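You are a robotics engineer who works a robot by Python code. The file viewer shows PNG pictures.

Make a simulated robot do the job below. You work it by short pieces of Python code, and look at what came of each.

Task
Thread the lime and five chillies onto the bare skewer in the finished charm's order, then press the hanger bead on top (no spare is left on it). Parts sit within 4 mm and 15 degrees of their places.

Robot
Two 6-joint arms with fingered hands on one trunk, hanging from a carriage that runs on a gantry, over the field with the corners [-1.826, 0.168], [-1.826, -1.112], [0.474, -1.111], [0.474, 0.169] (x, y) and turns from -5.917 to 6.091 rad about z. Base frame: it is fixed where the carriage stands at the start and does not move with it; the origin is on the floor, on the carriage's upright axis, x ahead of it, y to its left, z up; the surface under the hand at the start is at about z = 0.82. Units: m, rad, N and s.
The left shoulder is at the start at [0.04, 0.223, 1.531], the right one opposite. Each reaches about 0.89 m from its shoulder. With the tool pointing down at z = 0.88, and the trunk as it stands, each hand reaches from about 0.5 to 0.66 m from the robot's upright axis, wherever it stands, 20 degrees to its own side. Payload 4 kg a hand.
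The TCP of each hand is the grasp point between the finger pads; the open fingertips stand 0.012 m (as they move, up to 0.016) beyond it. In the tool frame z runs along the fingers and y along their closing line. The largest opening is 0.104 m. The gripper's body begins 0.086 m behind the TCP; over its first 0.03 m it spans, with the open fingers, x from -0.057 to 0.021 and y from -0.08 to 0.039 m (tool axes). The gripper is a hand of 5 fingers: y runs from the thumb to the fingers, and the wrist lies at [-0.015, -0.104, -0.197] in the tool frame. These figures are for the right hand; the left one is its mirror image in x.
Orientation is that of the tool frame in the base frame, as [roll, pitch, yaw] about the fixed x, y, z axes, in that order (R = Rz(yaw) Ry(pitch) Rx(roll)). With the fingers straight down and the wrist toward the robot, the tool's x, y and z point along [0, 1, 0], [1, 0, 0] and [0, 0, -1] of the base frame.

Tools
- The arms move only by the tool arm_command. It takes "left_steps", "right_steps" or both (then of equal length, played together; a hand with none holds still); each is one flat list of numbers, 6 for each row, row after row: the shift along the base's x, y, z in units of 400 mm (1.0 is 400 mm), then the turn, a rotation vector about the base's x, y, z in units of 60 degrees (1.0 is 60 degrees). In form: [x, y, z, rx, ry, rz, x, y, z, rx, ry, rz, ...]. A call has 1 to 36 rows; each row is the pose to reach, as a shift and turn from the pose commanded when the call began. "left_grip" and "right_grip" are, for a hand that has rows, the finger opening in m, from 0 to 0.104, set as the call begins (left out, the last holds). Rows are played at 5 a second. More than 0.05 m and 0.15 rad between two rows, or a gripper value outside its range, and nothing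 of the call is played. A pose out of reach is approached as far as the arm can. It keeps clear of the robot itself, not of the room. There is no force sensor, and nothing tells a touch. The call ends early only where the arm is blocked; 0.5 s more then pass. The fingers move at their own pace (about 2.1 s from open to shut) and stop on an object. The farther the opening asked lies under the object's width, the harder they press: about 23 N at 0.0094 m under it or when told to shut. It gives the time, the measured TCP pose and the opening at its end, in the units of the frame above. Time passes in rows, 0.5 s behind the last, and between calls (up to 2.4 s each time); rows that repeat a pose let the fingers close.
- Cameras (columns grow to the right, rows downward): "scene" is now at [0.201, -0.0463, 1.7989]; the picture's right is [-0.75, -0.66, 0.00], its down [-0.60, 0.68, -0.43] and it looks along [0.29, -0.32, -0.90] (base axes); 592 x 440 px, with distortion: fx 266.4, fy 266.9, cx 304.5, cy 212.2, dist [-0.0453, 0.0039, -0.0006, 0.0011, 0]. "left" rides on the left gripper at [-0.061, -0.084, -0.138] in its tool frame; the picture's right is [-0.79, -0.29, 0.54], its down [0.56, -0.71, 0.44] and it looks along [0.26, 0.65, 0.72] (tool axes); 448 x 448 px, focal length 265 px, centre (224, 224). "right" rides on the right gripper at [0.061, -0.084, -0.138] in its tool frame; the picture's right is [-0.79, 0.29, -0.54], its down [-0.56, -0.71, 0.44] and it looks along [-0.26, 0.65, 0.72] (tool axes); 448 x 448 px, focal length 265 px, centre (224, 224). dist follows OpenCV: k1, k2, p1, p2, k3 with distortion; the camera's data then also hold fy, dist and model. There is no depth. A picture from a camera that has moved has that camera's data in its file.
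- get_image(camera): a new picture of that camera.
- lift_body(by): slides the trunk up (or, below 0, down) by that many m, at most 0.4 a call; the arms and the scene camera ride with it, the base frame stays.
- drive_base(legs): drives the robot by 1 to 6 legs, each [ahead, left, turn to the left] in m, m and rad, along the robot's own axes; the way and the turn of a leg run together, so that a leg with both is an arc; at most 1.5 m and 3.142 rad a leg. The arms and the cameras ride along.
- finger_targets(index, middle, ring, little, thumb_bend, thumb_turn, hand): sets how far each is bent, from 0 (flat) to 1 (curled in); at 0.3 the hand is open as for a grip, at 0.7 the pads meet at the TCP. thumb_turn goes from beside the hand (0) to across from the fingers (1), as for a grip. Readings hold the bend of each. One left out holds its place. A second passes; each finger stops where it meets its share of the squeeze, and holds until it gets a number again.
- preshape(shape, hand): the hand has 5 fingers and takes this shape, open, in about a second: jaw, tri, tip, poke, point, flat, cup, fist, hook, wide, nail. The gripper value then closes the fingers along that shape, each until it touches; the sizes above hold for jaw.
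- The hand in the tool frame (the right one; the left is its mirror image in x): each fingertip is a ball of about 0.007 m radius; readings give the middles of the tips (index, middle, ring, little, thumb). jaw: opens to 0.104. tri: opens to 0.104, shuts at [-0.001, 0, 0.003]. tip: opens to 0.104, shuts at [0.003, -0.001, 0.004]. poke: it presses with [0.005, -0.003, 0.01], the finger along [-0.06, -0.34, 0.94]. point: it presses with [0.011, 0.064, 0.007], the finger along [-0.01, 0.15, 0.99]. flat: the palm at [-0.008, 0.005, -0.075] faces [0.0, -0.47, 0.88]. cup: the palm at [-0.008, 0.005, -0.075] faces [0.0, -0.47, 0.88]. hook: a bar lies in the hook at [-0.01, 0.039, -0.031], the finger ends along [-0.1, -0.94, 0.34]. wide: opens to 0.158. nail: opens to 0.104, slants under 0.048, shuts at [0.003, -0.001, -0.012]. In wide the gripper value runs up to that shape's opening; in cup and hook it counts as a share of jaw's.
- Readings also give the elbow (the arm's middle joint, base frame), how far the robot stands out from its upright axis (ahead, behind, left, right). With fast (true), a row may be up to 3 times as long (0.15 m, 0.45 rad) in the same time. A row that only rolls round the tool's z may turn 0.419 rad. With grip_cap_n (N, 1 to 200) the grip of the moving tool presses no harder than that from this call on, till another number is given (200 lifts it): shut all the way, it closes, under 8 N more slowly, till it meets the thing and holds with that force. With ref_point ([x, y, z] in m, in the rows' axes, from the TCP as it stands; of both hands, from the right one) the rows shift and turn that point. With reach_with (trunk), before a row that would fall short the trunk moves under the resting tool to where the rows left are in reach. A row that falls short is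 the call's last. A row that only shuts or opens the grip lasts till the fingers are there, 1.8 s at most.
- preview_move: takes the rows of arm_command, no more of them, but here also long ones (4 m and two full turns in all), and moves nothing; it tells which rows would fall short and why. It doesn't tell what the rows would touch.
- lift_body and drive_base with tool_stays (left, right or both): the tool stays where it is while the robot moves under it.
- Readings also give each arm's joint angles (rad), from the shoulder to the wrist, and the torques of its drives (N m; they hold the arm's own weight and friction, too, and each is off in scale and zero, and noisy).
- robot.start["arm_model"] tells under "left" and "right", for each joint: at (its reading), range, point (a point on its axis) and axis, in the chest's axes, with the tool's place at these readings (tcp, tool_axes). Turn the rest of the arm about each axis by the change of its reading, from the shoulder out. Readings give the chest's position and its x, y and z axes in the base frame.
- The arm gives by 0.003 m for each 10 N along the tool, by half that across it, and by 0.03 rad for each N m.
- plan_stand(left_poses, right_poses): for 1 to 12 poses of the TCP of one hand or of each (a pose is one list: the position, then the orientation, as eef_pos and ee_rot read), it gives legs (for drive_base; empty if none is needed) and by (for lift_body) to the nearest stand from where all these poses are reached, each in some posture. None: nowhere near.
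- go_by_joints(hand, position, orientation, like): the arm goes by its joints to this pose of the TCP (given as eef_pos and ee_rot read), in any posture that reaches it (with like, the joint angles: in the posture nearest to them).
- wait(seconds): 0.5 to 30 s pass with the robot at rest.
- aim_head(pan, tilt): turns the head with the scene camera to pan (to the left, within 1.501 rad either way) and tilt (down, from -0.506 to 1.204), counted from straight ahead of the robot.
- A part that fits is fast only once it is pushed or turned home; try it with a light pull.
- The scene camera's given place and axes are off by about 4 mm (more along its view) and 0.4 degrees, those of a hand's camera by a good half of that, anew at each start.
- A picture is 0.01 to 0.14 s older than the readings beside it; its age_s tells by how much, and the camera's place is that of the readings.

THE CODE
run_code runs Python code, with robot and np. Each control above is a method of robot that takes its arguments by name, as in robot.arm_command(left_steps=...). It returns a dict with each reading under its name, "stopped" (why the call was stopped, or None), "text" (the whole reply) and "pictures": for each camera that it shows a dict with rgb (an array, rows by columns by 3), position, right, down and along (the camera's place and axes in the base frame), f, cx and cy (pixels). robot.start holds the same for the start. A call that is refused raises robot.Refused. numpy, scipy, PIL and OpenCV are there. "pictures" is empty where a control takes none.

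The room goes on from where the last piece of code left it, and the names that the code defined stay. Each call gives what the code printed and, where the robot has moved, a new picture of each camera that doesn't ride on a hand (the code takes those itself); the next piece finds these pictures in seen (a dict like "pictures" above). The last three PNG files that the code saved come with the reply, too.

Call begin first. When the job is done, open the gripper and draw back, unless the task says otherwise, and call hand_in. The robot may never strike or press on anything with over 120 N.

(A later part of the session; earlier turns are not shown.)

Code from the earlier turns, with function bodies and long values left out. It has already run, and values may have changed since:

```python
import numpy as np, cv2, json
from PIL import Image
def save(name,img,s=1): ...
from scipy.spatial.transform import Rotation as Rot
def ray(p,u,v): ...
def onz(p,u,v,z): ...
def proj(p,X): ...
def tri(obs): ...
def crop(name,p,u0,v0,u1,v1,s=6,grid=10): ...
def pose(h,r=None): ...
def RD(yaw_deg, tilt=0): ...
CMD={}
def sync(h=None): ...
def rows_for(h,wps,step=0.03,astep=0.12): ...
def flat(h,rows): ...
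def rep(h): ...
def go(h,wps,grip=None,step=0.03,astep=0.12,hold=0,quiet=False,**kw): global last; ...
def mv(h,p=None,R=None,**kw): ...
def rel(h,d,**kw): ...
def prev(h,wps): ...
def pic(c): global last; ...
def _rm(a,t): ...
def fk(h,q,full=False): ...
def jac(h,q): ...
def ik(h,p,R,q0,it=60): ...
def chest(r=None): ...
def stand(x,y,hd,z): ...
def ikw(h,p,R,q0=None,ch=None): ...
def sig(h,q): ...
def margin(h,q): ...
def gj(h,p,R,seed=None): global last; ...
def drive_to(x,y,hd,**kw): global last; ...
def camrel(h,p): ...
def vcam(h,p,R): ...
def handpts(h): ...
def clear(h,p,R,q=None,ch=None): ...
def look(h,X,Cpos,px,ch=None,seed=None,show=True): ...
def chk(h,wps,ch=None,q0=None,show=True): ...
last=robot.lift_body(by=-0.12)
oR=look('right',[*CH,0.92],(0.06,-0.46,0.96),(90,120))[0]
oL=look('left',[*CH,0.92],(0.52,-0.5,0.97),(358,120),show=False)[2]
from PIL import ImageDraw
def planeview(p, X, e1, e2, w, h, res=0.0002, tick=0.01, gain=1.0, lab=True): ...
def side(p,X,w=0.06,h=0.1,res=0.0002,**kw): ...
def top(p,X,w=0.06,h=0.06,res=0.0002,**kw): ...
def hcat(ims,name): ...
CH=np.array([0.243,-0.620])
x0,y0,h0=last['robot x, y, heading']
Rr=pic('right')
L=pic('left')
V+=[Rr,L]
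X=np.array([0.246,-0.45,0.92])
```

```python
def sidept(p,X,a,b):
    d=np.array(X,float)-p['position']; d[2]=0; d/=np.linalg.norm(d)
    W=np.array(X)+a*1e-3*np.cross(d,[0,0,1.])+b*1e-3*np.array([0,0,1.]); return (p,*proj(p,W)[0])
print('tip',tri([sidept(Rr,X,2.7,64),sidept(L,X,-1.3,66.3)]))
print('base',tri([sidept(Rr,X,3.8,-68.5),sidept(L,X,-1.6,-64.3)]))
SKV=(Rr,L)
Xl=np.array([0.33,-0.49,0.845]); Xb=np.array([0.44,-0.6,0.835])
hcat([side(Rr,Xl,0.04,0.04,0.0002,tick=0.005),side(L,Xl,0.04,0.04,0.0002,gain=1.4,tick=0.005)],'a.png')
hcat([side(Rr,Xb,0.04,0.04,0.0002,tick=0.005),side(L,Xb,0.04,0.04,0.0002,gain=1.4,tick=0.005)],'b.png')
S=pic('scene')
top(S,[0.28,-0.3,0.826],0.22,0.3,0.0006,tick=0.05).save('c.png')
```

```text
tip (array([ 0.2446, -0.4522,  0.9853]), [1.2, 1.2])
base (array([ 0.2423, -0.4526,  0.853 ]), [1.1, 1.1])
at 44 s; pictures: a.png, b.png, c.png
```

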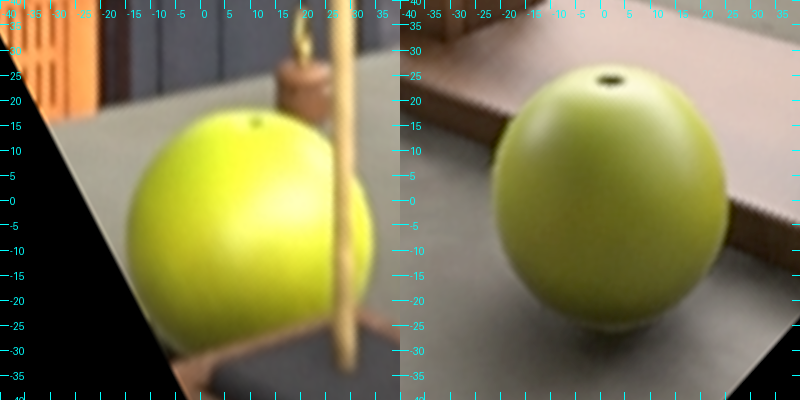

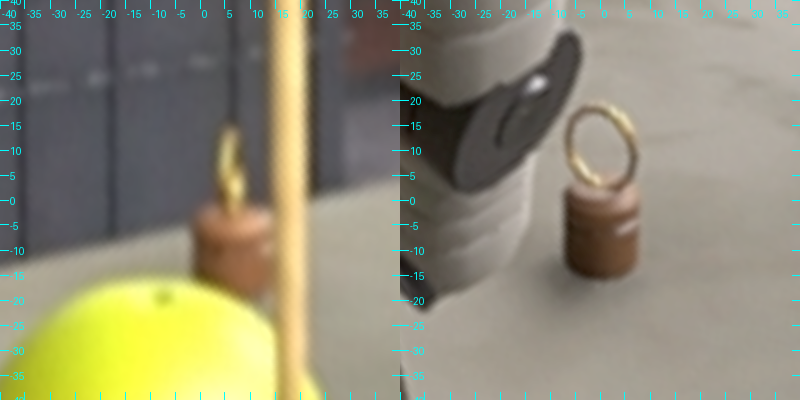

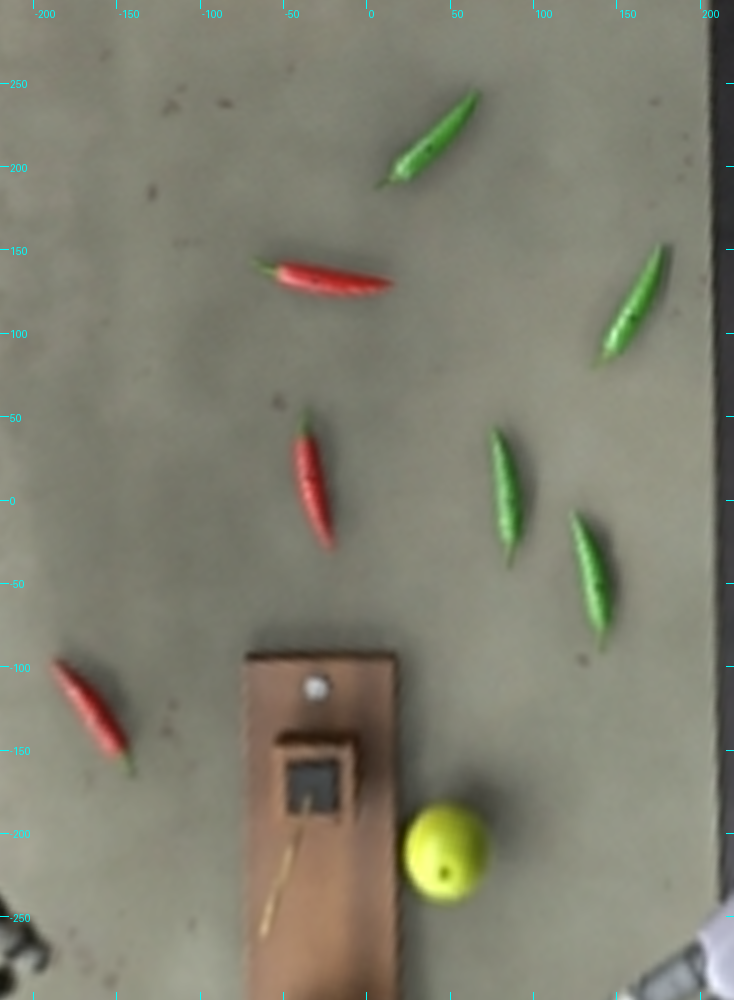

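```python
print('lime hole',tri([sidept(Rr,Xl,11.2,15.7),sidept(L,Xl,2,24)]),'centre',tri([sidept(Rr,Xl,10,-7),sidept(L,Xl,2,0.3)]))
print('bead top',tri([sidept(Rr,Xb,6.3,-2),sidept(L,Xb,0.5,2)]))
SK=np.array([0.2438,-0.4524]); ZT=0.9853
last=robot.lift_body(by=0.10); sync()
def W(x,y,z):
    c,C=chest(); return c+C@np.array([x,y,z])
def HD(): return np.degrees(np.arctan2(chest()[1][1,0],chest()[1][0,0]))
wr=[(W(0.47,-0.30,-0.40),RD(HD()))]; wl=[(W(0.50,0.22,-0.36),RD(HD(),20))]
if chk('right',wr)[0]: go('right',wr)
if chk('left',wl)[0]: go('left',wl)
last=robot.preshape(shape='tri',hand='right'); print(last['right_fingertips'],last['right_bend'],last['right_width'])
ims=[]
for g in [0.04,0.025,0.011,0.005]:
    mv('right',grip=g,hold=3,quiet=True); print(g,last['right_width'],last['right_fingertips'],last['right_bend'])
    ims.append(Image.fromarray(pic('right')['rgb']))
hcat(ims[1:],'a.png')
```

```text
lime hole (array([ 0.3189, -0.496 ,  0.8631]), [0.9, 0.9]) centre (array([ 0.3203, -0.4952,  0.8398]), [0.1, 0.1])
bead top (array([ 0.4375, -0.6065,  0.833 ]), [0.6, 0.6])
chk right ok err 0.0000 margin 0.43 sig 0.069 dq 0.22 clear table/charm/skewer [0.148 0.122 0.116] q [ 0.04  0.14  0.    2.08  0.11 -1.47  0.07]
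right pos [ 0.0907 -0.3097  1.0507] err mm [ 0.2 -0.7  0.5] rot err deg [-0.  -0.3 -0.2] w 0.1037 q [0.037, 0.138, 0.0, 2.082, 0.113, -1.468, 0.075] stopped None
chk left ok err 0.0000 margin 0.15 sig 0.096 dq 0.12 clear table/charm/skewer [0.173 0.149 0.176] q [-0.03 -0.25  0.    2.15 -0.14 -1.12 -0.15]
left pos [ 0.5322 -0.4219  1.0672] err mm [-77.7 -74.2 -23. ] rot err deg [-13.6  -3.4 -24.4] w 0.1041 q [0.072, -0.202, 0.0, 1.899, 0.34, -0.864, -0.667] stopped None
[[0.0115, 0.0575, 0.0027], [-0.0096, 0.0587, 0.0042], [-0.0255, -0.0081, -0.0521], [-0.0423, -0.0104, -0.0553], [0.0002, -0.0587, 0.0022]] [0.3, 0.3, 0.93, 0.93, 0.3, 0.98] 0.104
0.04 0.0401 [[0.0074, 0.0268, 0.0043], [-0.0103, 0.0268, 0.0043], [-0.0262, -0.0065, -0.0548], [-0.0419, -0.0108, -0.0618], [0.0008, -0.028, 0.0024]] [0.55, 0.55, 0.95, 0.96, 0.54, 1.0]
0.025 0.0244 [[0.0073, 0.0202, 0.0042], [-0.0093, 0.0195, 0.0045], [-0.0262, -0.0065, -0.0548], [-0.0419, -0.0108, -0.0618], [-0.0003, -0.0199, 0.0031]] [0.6, 0.6, 0.95, 0.96, 0.61, 1.0]
0.011 0.0111 [[0.0069, 0.0128, 0.0039], [-0.0097, 0.0118, 0.0043], [-0.0258, -0.0088, -0.0565], [-0.0419, -0.0108, -0.0618], [0.0001, -0.0134, 0.003]] [0.66, 0.66, 0.95, 0.96, 0.66, 1.0]
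0.005 0.0046 [[0.0058, 0.0101, 0.0042], [-0.0097, 0.0103, 0.0038], [-0.026, -0.0058, -0.0557], [-0.0419, -0.0108, -0.0618], [-0.0003, -0.0111, 0.0031]] [0.67, 0.68, 0.95, 0.96, 0.68, 1.0]
at 57 s; pictures: scene, a.png
```

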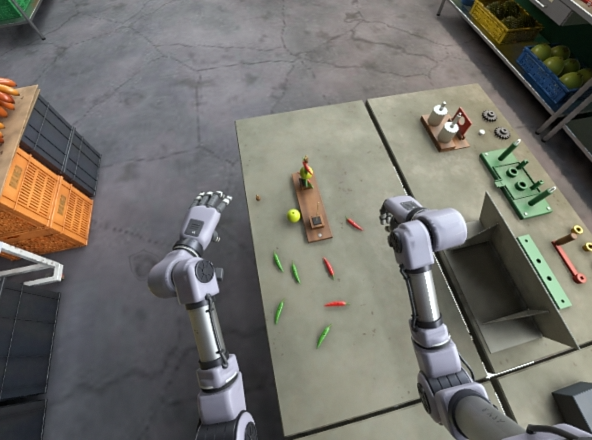

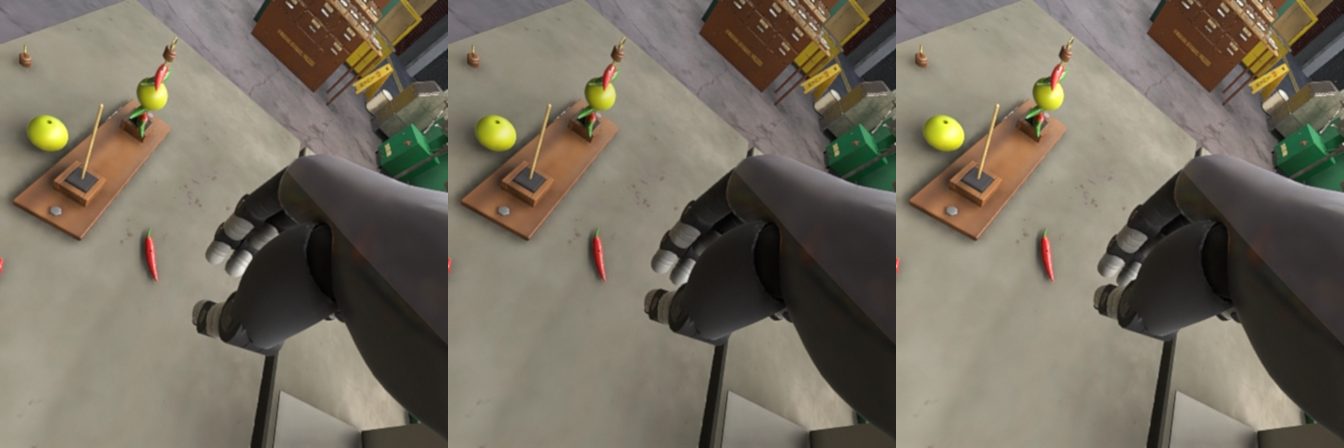

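```python
sync('left')
def go(h,wps,grip=None,step=0.03,astep=0.12,hold=0,quiet=False,tol=0.008,**kw):
    global last
    rows=rows_for(h,wps,step,astep); rows+= [rows[-1]]*hold
    while rows:
        ch=rows[:36]; rows=rows[len(ch):]
        a={h+'_steps':flat(h,ch)}
        if grip is not None: a[h+'_grip']=grip
        last=robot.arm_command(**a,**kw)
        CMD[h]=ch[-1]
        p,R=pose(h)
        extra=[l for l in last['text'].split('\n') if not l.startswith(('t:','left_','right_','trunk travel','robot x','stands out','chest ','head pan'))]
        if extra and any(extra): print('TEXT',extra)
        if last['stopped'] or np.linalg.norm(p-CMD[h][0])>tol or (R*CMD[h][1].inv()).magnitude()>0.06:
            print('SHORT'); rep(h); sync(h); return False
    if not quiet: rep(h)
    return True
prev('left',wl)
print(last['left_elbow'],chest())
```

```text
left hand would fall short: row 1 (row 1: the arm would meet the robot's body; short by 0.11 m and 0.489 rad; the last pose is in reach with the trunk moved by 0.1 m; with reach_with the robot looks for a place from which the rows are in reach)
left fingertips at the last pose, as now bent (base frame): [[0.595, -0.403, 1.105], [0.616, -0.405, 1.104], [0.637, -0.404, 1.108], [0.661, -0.394, 1.124], [0.608, -0.293, 1.066]]
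[0.5522, 0.0591, 1.1189] (array([0.3983, 0.1558, 1.4502]), array([[-0.0167,  0.9999,  0.    ],
       [-0.9999, -0.0167,  0.    ],
       [ 0.    ,  0.    ,  1.    ]]))
at 57 s; pictures: scene
```

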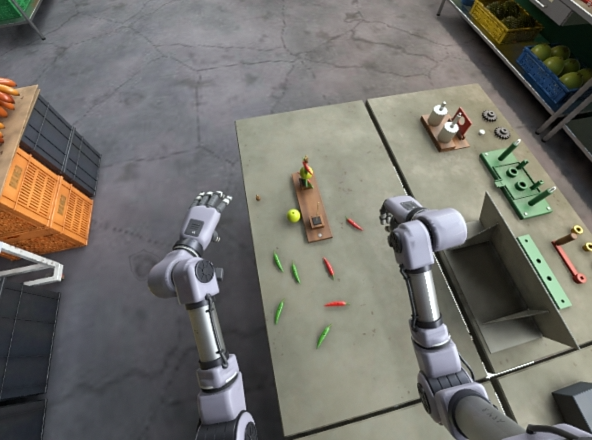

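```python
def ikw(h,p,R,q0=None,ch=None):
    c,C=ch or chest()
    q,e=ik(h,C.T@(np.array(p)-c),C.T@R.as_matrix(),last[h+'_joint angles'] if q0 is None else q0)
    mg=min(margin(h,q),q[1]+0.18+0.17*max(q[0],0))
    return q,e,mg,sig(h,q)[0]
BOX=[((-0.40,-0.35,0),(-0.15,0.13,1.15)),((0.2,0.36,0),(0.42,0.72,1.08)),((-0.12,0.33,0),(0.10,0.8,1.25)),((-0.75,-1.05,0),(-0.25,0.15,0.96)),((-0.2,-1.05,0),(0.49,0.15,0.83))]
def bodypts(h,q,ch):
    c,C=ch; p,R,pts,_=fk(h,q,True); a=handpts(h)
    Wp=np.vstack([a[:,:3]@R.T+p,pts[1],(pts[1]+pts[2])/2,pts[2],pts[3],(pts[3]+pts[4])/2,pts[4]])
    return Wp@C.T+c,np.r_[a[:,3],.09,.06,.07,.05,.045,.06]
def envclear(ch,qs,skip_hand=None):
    c,C=ch; Ws=[c+C@np.array([0.0,0,z]) for z in(-0.1,-0.2,-0.28)]; rs=[0.13]*3; Ws=np.array(Ws); rs=np.array(rs)
    for h,q in qs.items():
        w,r=bodypts(h,q,ch)
        if h==skip_hand: w,r=w[-7:],r[-7:]
        Ws=np.vstack([Ws,w]); rs=np.r_[rs,r]
    out=[]
    for lo,hi in BOX+[((CH[0]-.06,CH[1]-.06,0),(CH[0]+.06,CH[1]+.06,1.01)),((SK[0]-.02,SK[1]-.02,0),(SK[0]+.02,SK[1]+.02,0.99))]:
        d=np.linalg.norm(np.maximum(np.maximum(np.array(lo)-Ws,Ws-np.array(hi)),0),axis=1)-rs; out.append(d.min())
    return np.array(out)
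def qs_now(): return {h:np.array(last[h+'_joint angles']) for h in('left','right')}
def chkdrive(way,z=None):
    c,C=chest(); cur=np.array(last['robot x, y, heading']); m=[]
    for w in way:
        w=np.array(w,float)
        for s in np.linspace(0,1,12):
            x=cur+(w-cur)*s; m.append(envclear(stand(*x,z or c[2]),qs_now()))
        cur=w
    m=np.min(m,0); print('drive clear (poster,red,offers,back,table,charm,skewer)',np.round(m,3)); return m.min()
SEED={'right':np.array([0.1,0.3,0,1.3,0.1,-0.7,0.2]),'left':np.array([0.1,0.3,0,1.3,-0.1,-0.7,-0.2])}
def plan(h,poses,hds,zs=(1.42,),n=5,qo=None):
    oh='left' if h=='right' else 'right'; qo=qs_now()[oh] if qo is None else qo; out=[]; sgn=-1 if h=='right' else 1
    for hd in np.radians(hds):
      for z in zs:
        for ax in (0.36,0.44,0.52):
          for ay in (0.16,0.24,0.32,0.4):
            b=np.array(poses[0][0][:2])-Rot.from_euler('z',hd).apply([ax,sgn*ay,0])[:2]
            if b[0]>0.47 or b[1]>0.165 or b[1]<-1.1: continue
            ch=stand(*b,hd,z); q=SEED[h]; sc=[]
            for p,R in poses:
                q,e,mg,sg=ikw(h,p,R,q,ch)
                if e>1e-3 or sig(h,q)[1]>0: sc=None;break
                sc.append([mg,sg,envclear(ch,{h:q,oh:qo},h).min()])
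            if sc is None: continue
            mg,sg,cl=np.min(sc,0)
            out.append((min(mg/0.35,sg/0.1,cl/0.08)+0.05*(min(mg,0.5)+sg*5),(*b,hd,z),mg,sg,cl))
    out.sort(key=lambda o:-o[0])
    for o in out[:n]: print(np.round(o[0],2),np.round(o[1],3),'hd',round(np.degrees(o[1][2])),np.round(o[2:],3))
    return out
CHI=dict(gA=(0.313,-0.085,45),gB=(0.434,-0.183,62),gC=(0.360,-0.296,97),gD=(0.412,-0.346,103),rA=(0.25,-0.162,-4),rB=(0.242,-0.281,-78),rC=(0.118,-0.424,125))
x,y,th=CHI['gC']
o=plan('right',[((x,y,0.83),RD(th-90)),((x,y,0.98),RD(th-90))],[-45,-30,-15,0])
```

```text
0.73 [ 0.099  0.132 -0.524  1.42 ] hd -30 [0.278 0.101 0.055]
0.72 [ 0.275  0.128 -0.785  1.42 ] hd -45 [0.251 0.078 0.055]
0.64 [ 0.168  0.092 -0.524  1.42 ] hd -30 [0.214 0.077 0.055]
0.6 [ 0.074  0.029 -0.262  1.42 ] hd -15 [0.2   0.08  0.055]
0.51 [ 0.208  0.161 -0.524  1.42 ] hd -30 [0.273 0.068 0.039]
at 57 s; pictures: none, as the robot has not moved
```

```python
def trunk_to(z):
    global last
    d=z-last['chest position'][2]
    if abs(d)>0.004: last=robot.lift_body(by=float(d)); sync()
    print('chest',last['chest position'],last['stopped'])
trunk_to(1.58)
tgt=(0.10,0.11,np.radians(-28))
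x0,y0,h0=last['robot x, y, heading']
if chkdrive([(x0,y0,tgt[2]),tgt])>0.05:
    drive_to(x0,y0,tgt[2]); drive_to(*tgt)
last=robot.aim_head(pan=0.5,tilt=1.1)
print(envclear(stand(*tgt,1.45),qs_now()))
```

```text
chest [0.3996, 0.1561, 1.5799] None
drive clear (poster,red,offers,back,table,charm,skewer) [0.147 0.142 0.093 0.338 0.326 0.187 0.175]
base [0.3977, 0.1562, -0.513] chest [0.3995, 0.156, 1.58] None
base [0.0987, 0.1178, -0.488] chest [0.1005, 0.115, 1.5806] None
[0.1208 0.0927 0.09   0.2626 0.2052 0.1451 0.1075]
at 67 s; pictures: scene
```

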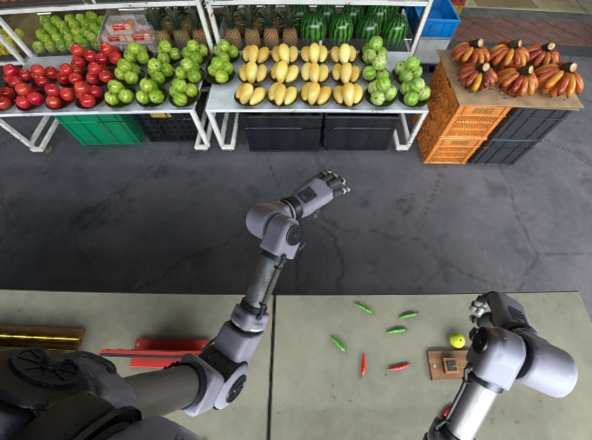

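```python
trunk_to(1.45)
last=robot.aim_head(pan=-0.5,tilt=1.15)
x,y,th=CHI['gC']; Rg=RD(th-90)
def smove(h,wps,minc=0.015,**kw):
    ok,cl=chk(h,wps)
    if not ok or cl[1:].min()<minc: print('NOT MOVED'); return False
    return go(h,wps,**kw)
obs=[]
for off in [(0.0,-0.015,0.97),(-0.01,-0.03,0.89)]:
    smove('right',[(np.array([x,y,0])+off,Rg)],grip=0.03)
    obs.append(pic('right'))
hcat([Image.fromarray(o['rgb']).resize((896,896),Image.LANCZOS) for o in obs],'a.png')
hcat([top(o,[x,y,0.824],0.05,0.06,0.0002) for o in obs],'b.png')
```

```text
chest [0.1007, 0.1151, 1.4505] None
chk right ok err 0.0000 margin 0.33 sig 0.102 dq 0.08 clear table/charm/skewer [0.136 0.176 0.118] q [-0.09  0.19  0.    2.01  0.51 -1.34 -0.51]
TEXT ["right joints allow a turn about the tool's z of: [0.873, -1.222]"]
right pos [ 0.3623 -0.3127  0.9706] err mm [ 2.3 -1.7  0.6] rot err deg [-0.1  0.4 -0.2] w 0.0282 q [-0.072, 0.175, 0.0, 1.997, 0.501, -1.358, -0.513] stopped None
chk right ok err 0.0000 margin 0.37 sig 0.115 dq 0.06 clear table/charm/skewer [0.056 0.157 0.064] q [-0.1   0.2   0.    1.76  0.57 -1.12 -0.64]
TEXT ["right joints allow a turn about the tool's z of: [1.396, -1.745]"]
right pos [ 0.353  -0.3267  0.8885] err mm [ 3.  -0.7 -1.5] rot err deg [-0.1  0.4 -0.2] w 0.0282 q [-0.087, 0.192, 0.0, 1.752, 0.56, -1.131, -0.644] stopped None
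at 74 s; pictures: scene, a.png, b.png
```

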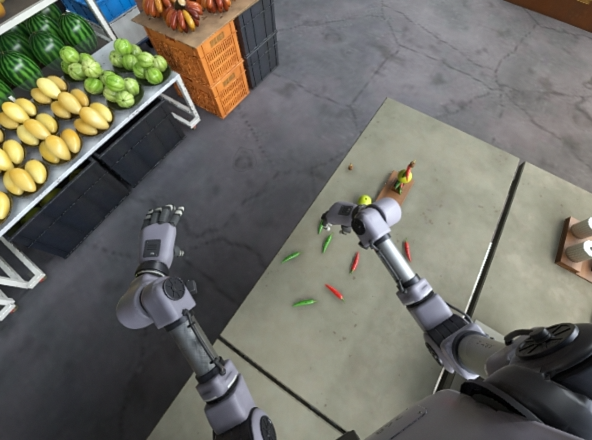

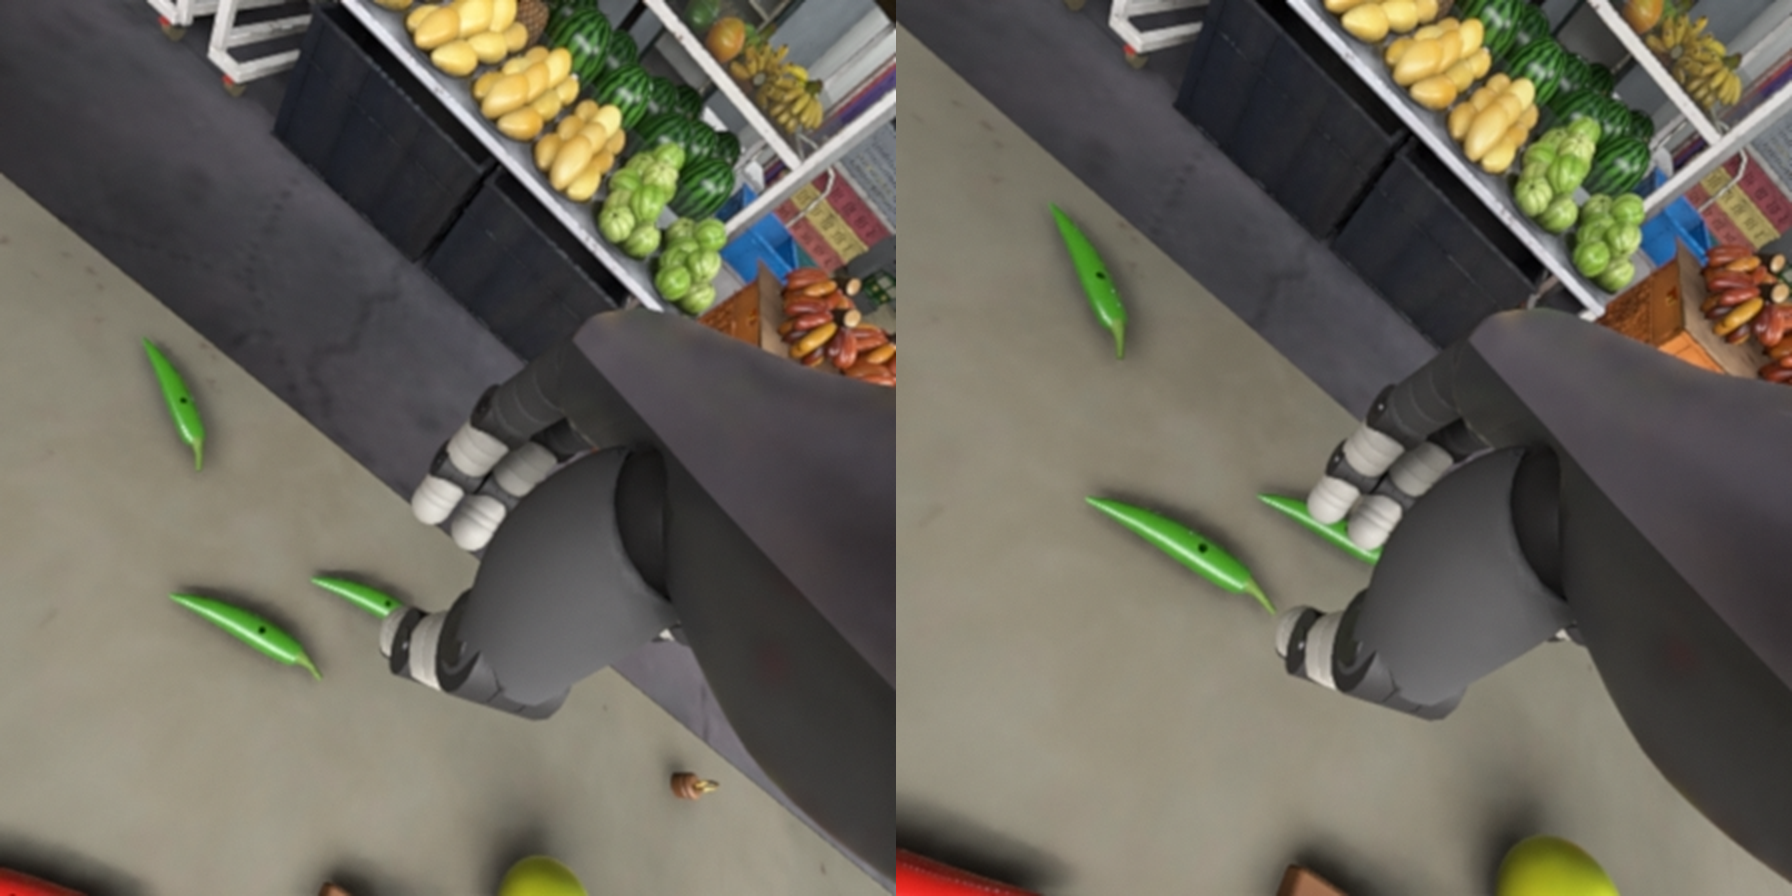

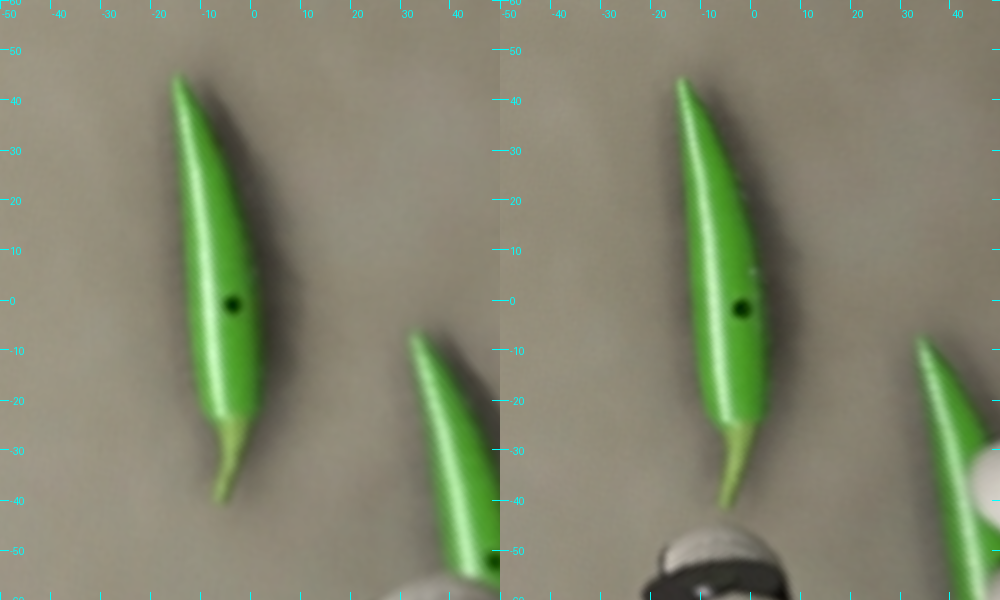

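```python
def hole(p,u,v,r=4,ch=None):
    im=p['rgb'].astype(float); g=im.max(2) if ch is None else im[...,ch]
    u0,v0=int(round(u)),int(round(v)); w=cv2.GaussianBlur(g,(0,0),1.0)
    win=w[v0-r:v0+r+1,u0-r:u0+r+1]; j,i=np.unravel_index(win.argmin(),win.shape); u0,v0=u0-r+i,v0-r+j
    rr=3; win=g[v0-rr:v0+rr+1,u0-rr:u0+rr+1]; lo=win.min(); ring=np.r_[win[0],win[-1],win[1:-1,0],win[1:-1,-1]]
    th=lo+0.7*(np.percentile(ring,25)-lo); wt=np.clip(th-win,0,None)
    yy,xx=np.mgrid[-rr:rr+1,-rr:rr+1]
    return u0+(wt*xx).sum()/wt.sum(), v0+(wt*yy).sum()/wt.sum()
for off,yw in [((-0.06,0.0,0.89),th-90),((0.02,-0.08,0.90),th-90),((0.02,-0.03,0.90),th-125)]:
    smove('right',[(np.array([x,y,0])+off,RD(yw))],quiet=True)
    obs.append(pic('right'))
X0=np.array([0.357,-0.298,0.826])
O=[(o,*hole(o,*proj(o,X0)[0],r=3)) for o in obs]
for o in O: print(np.round(o[1:],2),proj(o[0],X0)[0],o[0]['position'],onz(*o,0.827))
hcat([top(o,X0,0.02,0.04,0.0002) for o in obs],'b.png')
hcat([Image.fromarray(o['rgb']) for o in obs[2:]],'a.png')
```

```text
chk right ok err 0.0000 margin 0.39 sig 0.117 dq 0.07 clear table/charm/skewer [0.056 0.167 0.069] q [-0.28  0.23  0.    1.92  0.57 -1.08 -0.61]
TEXT ["right joints allow a turn about the tool's z of: [1.222, -1.571]"]
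chk right ok err 0.0000 margin 0.42 sig 0.119 dq 0.06 clear table/charm/skewer [0.058 0.117 0.049] q [ 0.05  0.26  0.    1.62  0.65 -1.14 -0.67]
TEXT ["right joints allow a turn about the tool's z of: [3.491, -2.269]"]
chk right ok err 0.0000 margin 0.14 sig 0.128 dq 0.09 clear table/charm/skewer [0.066 0.129 0.055] q [-0.09 -0.04  0.    1.73 -0.03 -1.   -0.01]
TEXT ["right joints allow a turn about the tool's z of: [0.524, -2.269]"]
[136.51 309.88] [132.1865 314.4727] [ 0.272  -0.2616  1.1078] [ 0.3627 -0.2987  0.827 ]
[152.97 273.46] [152.9602 274.3437] [ 0.2625 -0.277   1.0262] [ 0.3571 -0.2975  0.827 ]
[204.52 250.28] [205.1326 253.7499] [ 0.214  -0.2483  1.0278] [ 0.3589 -0.2955  0.827 ]
[ 71.93 267.82] [ 75.3211 267.8021] [ 0.2894 -0.325   1.0401] [ 0.3553 -0.2965  0.827 ]
[138.78 338.49] [140.2522 336.7795] [ 0.3364 -0.2324  1.0386] [ 0.3558 -0.2966  0.827 ]
at 78 s; pictures: scene, b.png, a.png
```

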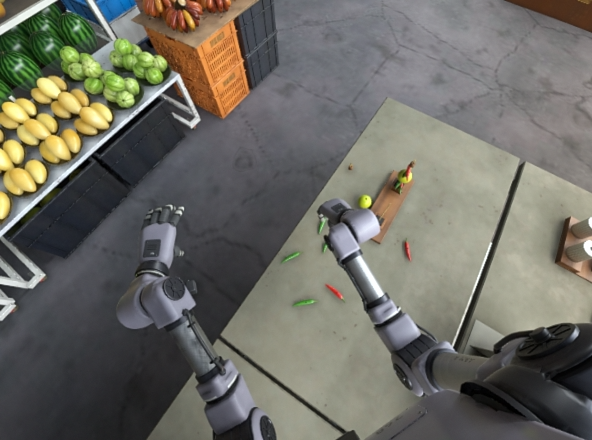

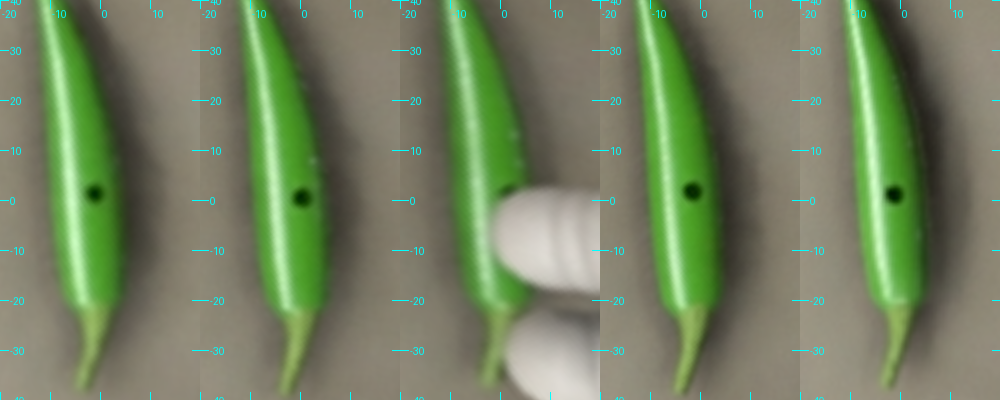

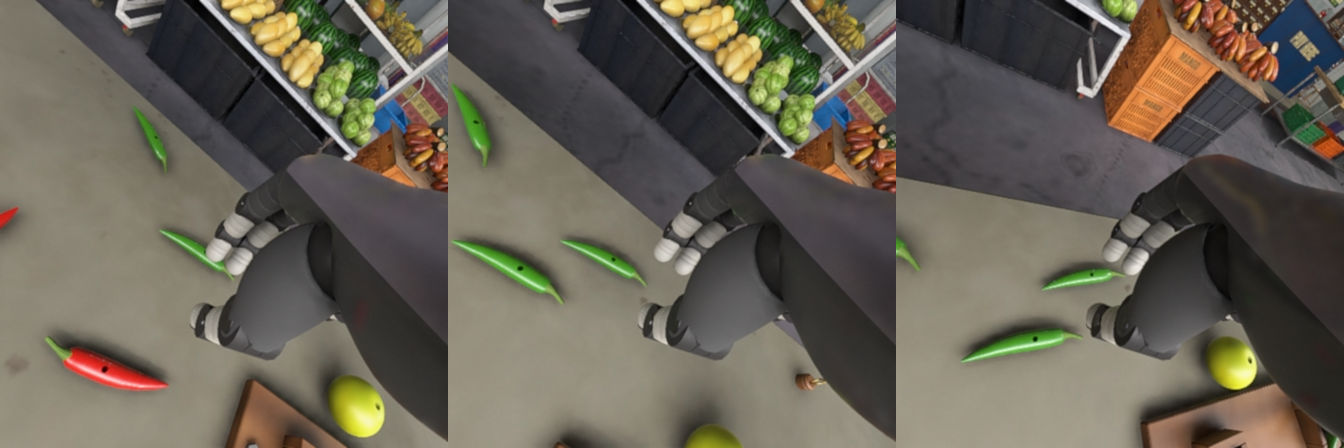

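```python
def hole(p,u,v,r=4,rr=3):
    im=p['rgb'].astype(np.float32); g=im.max(2)
    dog=cv2.GaussianBlur(g,(0,0),1.1)-cv2.morphologyEx(cv2.GaussianBlur(g,(0,0),0.7),cv2.MORPH_CLOSE,cv2.getStructuringElement(cv2.MORPH_ELLIPSE,(2*rr+3,2*rr+3)))
    u0,v0=int(round(u)),int(round(v))
    win=dog[v0-r:v0+r+1,u0-r:u0+r+1]; j,i=np.unravel_index(win.argmin(),win.shape); u0,v0=u0-r+i,v0-r+j
    win=g[v0-rr:v0+rr+1,u0-rr:u0+rr+1]; lo=win.min(); ring=np.r_[win[0],win[-1],win[1:-1,0],win[1:-1,-1]]
    th=lo+0.7*(np.percentile(ring,25)-lo); wt=np.clip(th-win,0,None)
    yy,xx=np.mgrid[-rr:rr+1,-rr:rr+1]
    return float(u0+(wt*xx).sum()/wt.sum()), float(v0+(wt*yy).sum()/wt.sum())
def holes(views,X0,r=3):
    O=[(o,*hole(o,*proj(o,X0)[0],r=r)) for o in views]; X,res=tri(O); print(X,res,[np.round(o[1:],1) for o in O]); return X
XC=holes([obs[i] for i in(0,1,3,4)],[0.3555,-0.2965,0.828])
XD=holes([obs[i] for i in(0,3,4)],[0.407,-0.348,0.828],4)
XB=holes([obs[i] for i in(0,1,2)],onz(obs[0],92,200,0.828),4)
print('lime',holes([obs[i] for i in(2,4)],onz(obs[2],378.5,406,0.866),6))
```

```text
[ 0.3556 -0.2967  0.8284] [0.1, 0.9, 0.7, 0.5] [array([130.8, 314.4]), array([152.9, 273.5]), array([ 71.9, 267.8]), array([138.8, 338.5])]
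[ 0.4086 -0.3463  0.8298] [3.9, 2.2, 1.8] [array([195.9, 296.4]), array([165.3, 258.6]), array([195.3, 274.1])]
[ 0.427  -0.188   0.8326] [0.6, 0.9, 0.6] [array([ 91.5, 199.6]), array([102. , 137.2]), array([156.3, 136.3])]
[ 0.3189 -0.4926  0.8648] [0.2, 0.2] [array([377.6, 406.9]), array([353.6, 360.5])]
lime [ 0.3189 -0.4926  0.8648]
at 78 s; pictures: none, as the robot has not moved
```

```python
NF={'left':0,'right':0}
_sync=sync
def sync(h=None):
    _sync(h)
    for k in ([h] if h else NF): NF[k]=1
def filt(h):
    a=max(1/(NF[h]+1),0.25); NF[h]+=1
    p,R=pose(h); pc,Rc=CMD[h]
    CMD[h]=(pc+a*(p-pc),Rot.from_rotvec(a*(R*Rc.inv()).as_rotvec())*Rc)
def go(h,wps,grip=None,step=0.03,astep=0.12,hold=0,quiet=False,tol=0.008,f=False,**kw):
    global last
    rows=rows_for(h,wps,step,astep); rows+= [rows[-1]]*hold
    while rows:
        ch=rows[:36]; rows=rows[len(ch):]
        a={h+'_steps':flat(h,ch)}
        if grip is not None: a[h+'_grip']=grip
        last=robot.arm_command(**a,**kw)
        CMD[h]=ch[-1]
        p,R=pose(h)
        extra=[l for l in last['text'].split('\n') if l and not l.startswith(('t:','left_','right_','trunk travel','robot x','stands out','chest ','head pan')) and 'joints allow' not in l]
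        if extra: print('TEXT',extra)
        if last['stopped'] or np.linalg.norm(p-CMD[h][0])>tol or (R*CMD[h][1].inv()).magnitude()>0.06:
            print('SHORT'); rep(h); sync(h); return False
    if not quiet: rep(h)
    if f: filt(h)
    return True
def intool(h,X):
    p,R=pose(h); return R.inv().apply(np.array(X)-p)
def tipsw(h):
    p,R=pose(h); return R.apply(np.array(last[h+'_fingertips']))+p
filt('right')
Rg=RD(6); G=XC-0.010*Rg.apply([1,0,0]); G[2]=0.8295
smove('right',[(G+[0,0,0.05],Rg)],f=True)
mv('right',G+[0,0,0.025],Rg,f=True)
mv('right',G+[0,0,0.012],Rg,f=True,step=0.01)
p1=pic('right'); h1=hole(p1,*proj(p1,XC)[0]); print(h1,onz(p1,*h1,0.8288),intool('right',onz(p1,*h1,0.8288)))
crop('a.png',p1,130,210,280,360,6)
```

```text
chk right ok err 0.0000 margin 0.15 sig 0.127 dq 0.08 clear table/charm/skewer [0.046 0.175 0.074] q [-0.11  0.13  0.    1.75  0.5  -1.1  -0.65]
right pos [ 0.3551 -0.3075  0.8789] err mm [-1.5 -0.9 -0.6] rot err deg [-0.3 -0.3  0.2] w 0.0285 q [-0.112, 0.134, 0.0, 1.751, 0.508, -1.098, -0.654] stopped None
right pos [ 0.3554 -0.3087  0.8535] err mm [-1.2 -2.1 -1. ] rot err deg [0.3 0.  0.2] w 0.0285 q [-0.094, 0.127, 0.0, 1.662, 0.527, -1.044, -0.695] stopped None
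right pos [ 0.3549 -0.3079  0.8413] err mm [-1.7 -1.3 -0.2] rot err deg [ 0.3 -0.1  0. ] w 0.0285 q [-0.087, 0.122, 0.0, 1.613, 0.534, -1.009, -0.719] stopped None
(198.599999491375, 268.66666751437504) [ 0.358  -0.2959  0.8288] [0.0115 0.0043 0.0126]
at 80 s; pictures: scene, a.png
```

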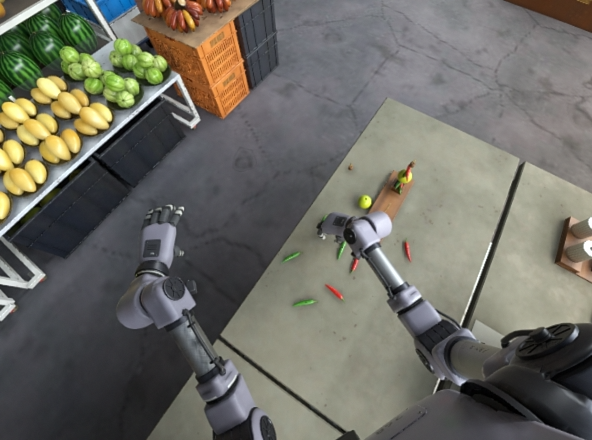

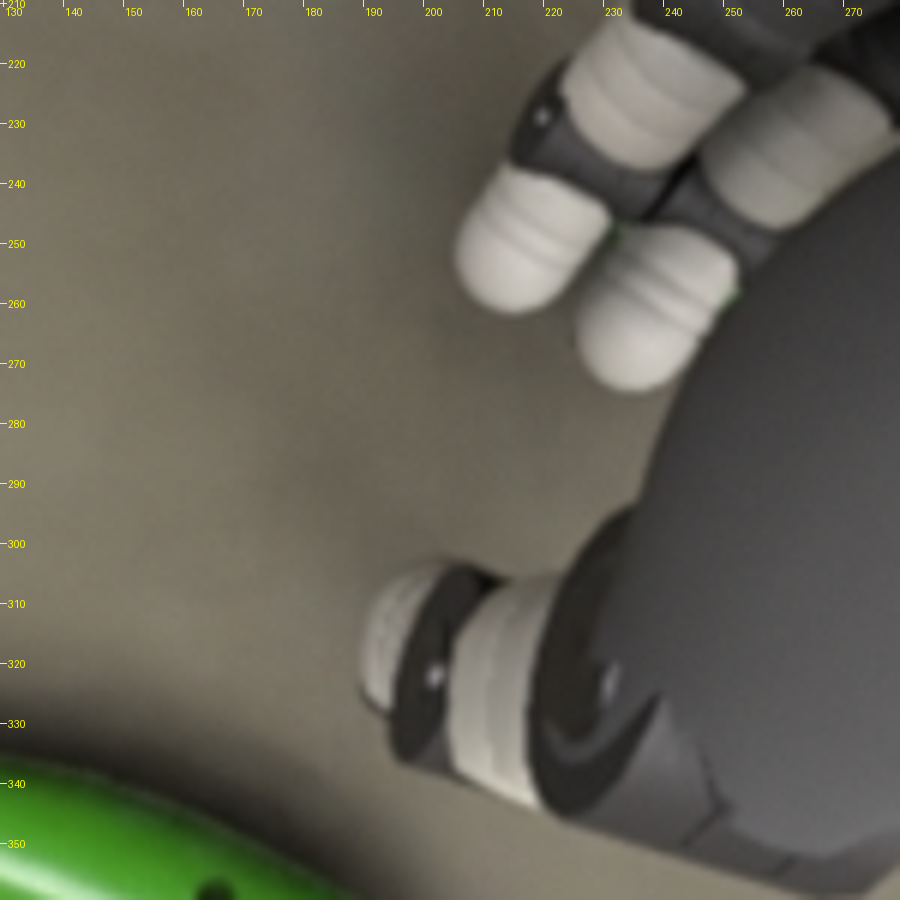

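```python
p2=pic('right'); S=pic('scene')
hcat([Image.fromarray(o['rgb']).resize((896,896),Image.LANCZOS) for o in (p1,p2)],'a.png')
crop('b.png',S,280,180,400,300,7)
print(last['text']); print(p1['position'],p1['age_s'],p2['age_s'])
```

```text
t: 80.4
left_eef_pos: [0.6763, -0.0319, 1.0638]
left_ee_rot: [2.574, -0.11, 0.665]
left_width: 0.1041
left_shape: jaw
left_bend: [0.3, 0.3, 0.3, 0.3, 0.3, 0.98]
left_fingertips: [[-0.0097, 0.0585, 0.0041], [0.0095, 0.0597, 0.0036], [0.031, 0.0591, 0.0004], [0.0553, 0.0555, -0.0179], [0.0002, -0.059, 0.0026]]
left_joint angles: [0.073, -0.202, 0.0, 1.895, 0.34, -0.862, -0.668]
left_joint torques: [14.2, -1.58, 0.32, 8.68, -0.02, 0.58, 0.04]
left_elbow: [0.255, 0.2071, 1.1156]
right_eef_pos: [0.3549, -0.3079, 0.8413]
right_ee_rot: [3.14, -0.005, 1.676]
right_width: 0.0285
right_shape: tri
right_bend: [0.58, 0.59, 0.95, 0.96, 0.59, 1.0]
right_fingertips: [[0.0074, 0.0223, 0.0045], [-0.0101, 0.0225, 0.0036], [-0.026, -0.0058, -0.0557], [-0.0419, -0.0108, -0.0618], [-0.0002, -0.0234, 0.0031]]
right_joint angles: [-0.087, 0.122, 0.0, 1.613, 0.534, -1.009, -0.719]
right_joint torques: [7.13, 3.03, 0.24, 7.79, -0.47, 0.67, 0.16]
right_elbow: [0.0073, -0.1398, 1.1061]
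right joints allow a turn about the tool's z of: [1.222, -2.443]
trunk travel left (down, up): [-0.622, 0.178]
robot x, y, heading: [0.1015, 0.1141, -0.489]
stands out: [0.645, 0.094, 0.288, 0.375]
chest position: [0.1007, 0.115, 1.4504]
chest axes: [[0.8824, -0.4704, 0.0], [0.4704, 0.8824, -0.0001], [0.0, 0.0001, 1.0]]
head pan, tilt: [-0.497, 1.148]
[ 0.2646 -0.2578  0.9786] 0.079 0.079
at 80 s; pictures: a.png, b.png
```

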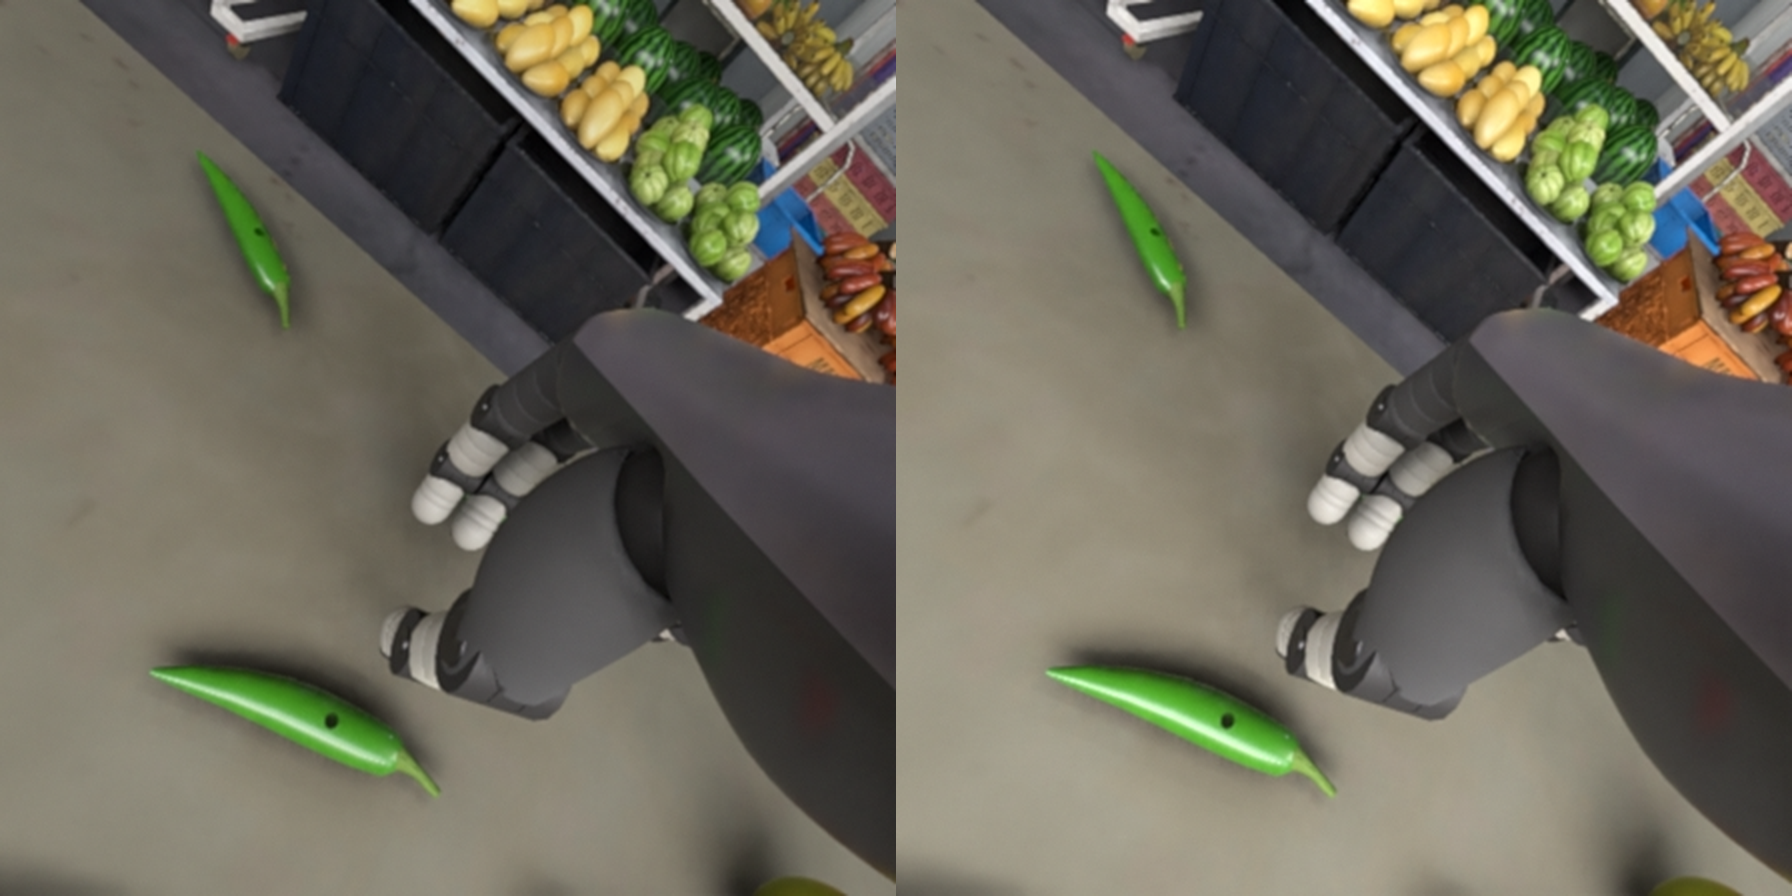

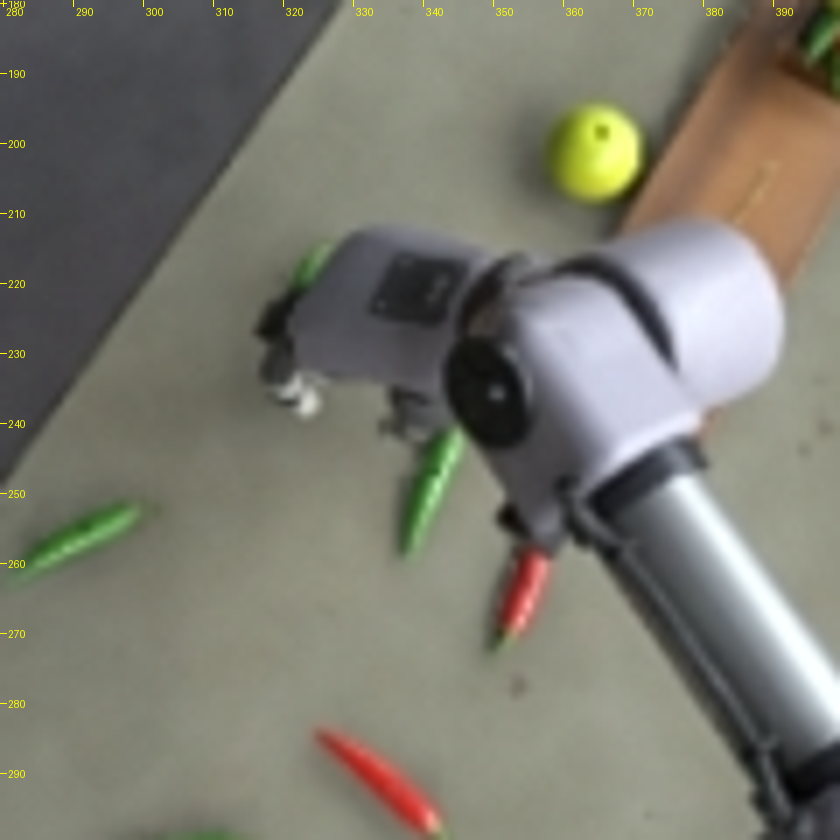

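```python
h=hole(p2,166,360,rr=4); Xn=onz(p2,*h,0.8288); print(h,Xn)
rel('right',[0,0,0.035],f=True)
p3=pic('right'); last=robot.wait(seconds=2); p4=pic('right')
for o in (p3,p4): print(onz(o,*hole(o,*proj(o,Xn)[0]),0.8288))
hcat([top(o,[Xn[0],Xn[1],0.8235],0.03,0.06,0.0002) for o in (p2,p3,p4)],'a.png')
S=pic('scene'); top(S,[0.28,-0.3,0.826],0.22,0.35,0.0007,tick=0.05).save('c.png')
```

```text
(165.24979287489643, 360.13732394366195) [ 0.3009 -0.3051  0.8288]
right pos [ 0.3562 -0.3085  0.8767] err mm [-0.  -1.6  0.2] rot err deg [ 0.1 -0.1  0. ] w 0.0285 q [-0.105, 0.134, 0.0, 1.74, 0.513, -1.101, -0.653] stopped None
[ 0.3019 -0.3045  0.8288]
[ 0.302  -0.3047  0.8288]
at 83 s; pictures: scene, a.png, c.png
```

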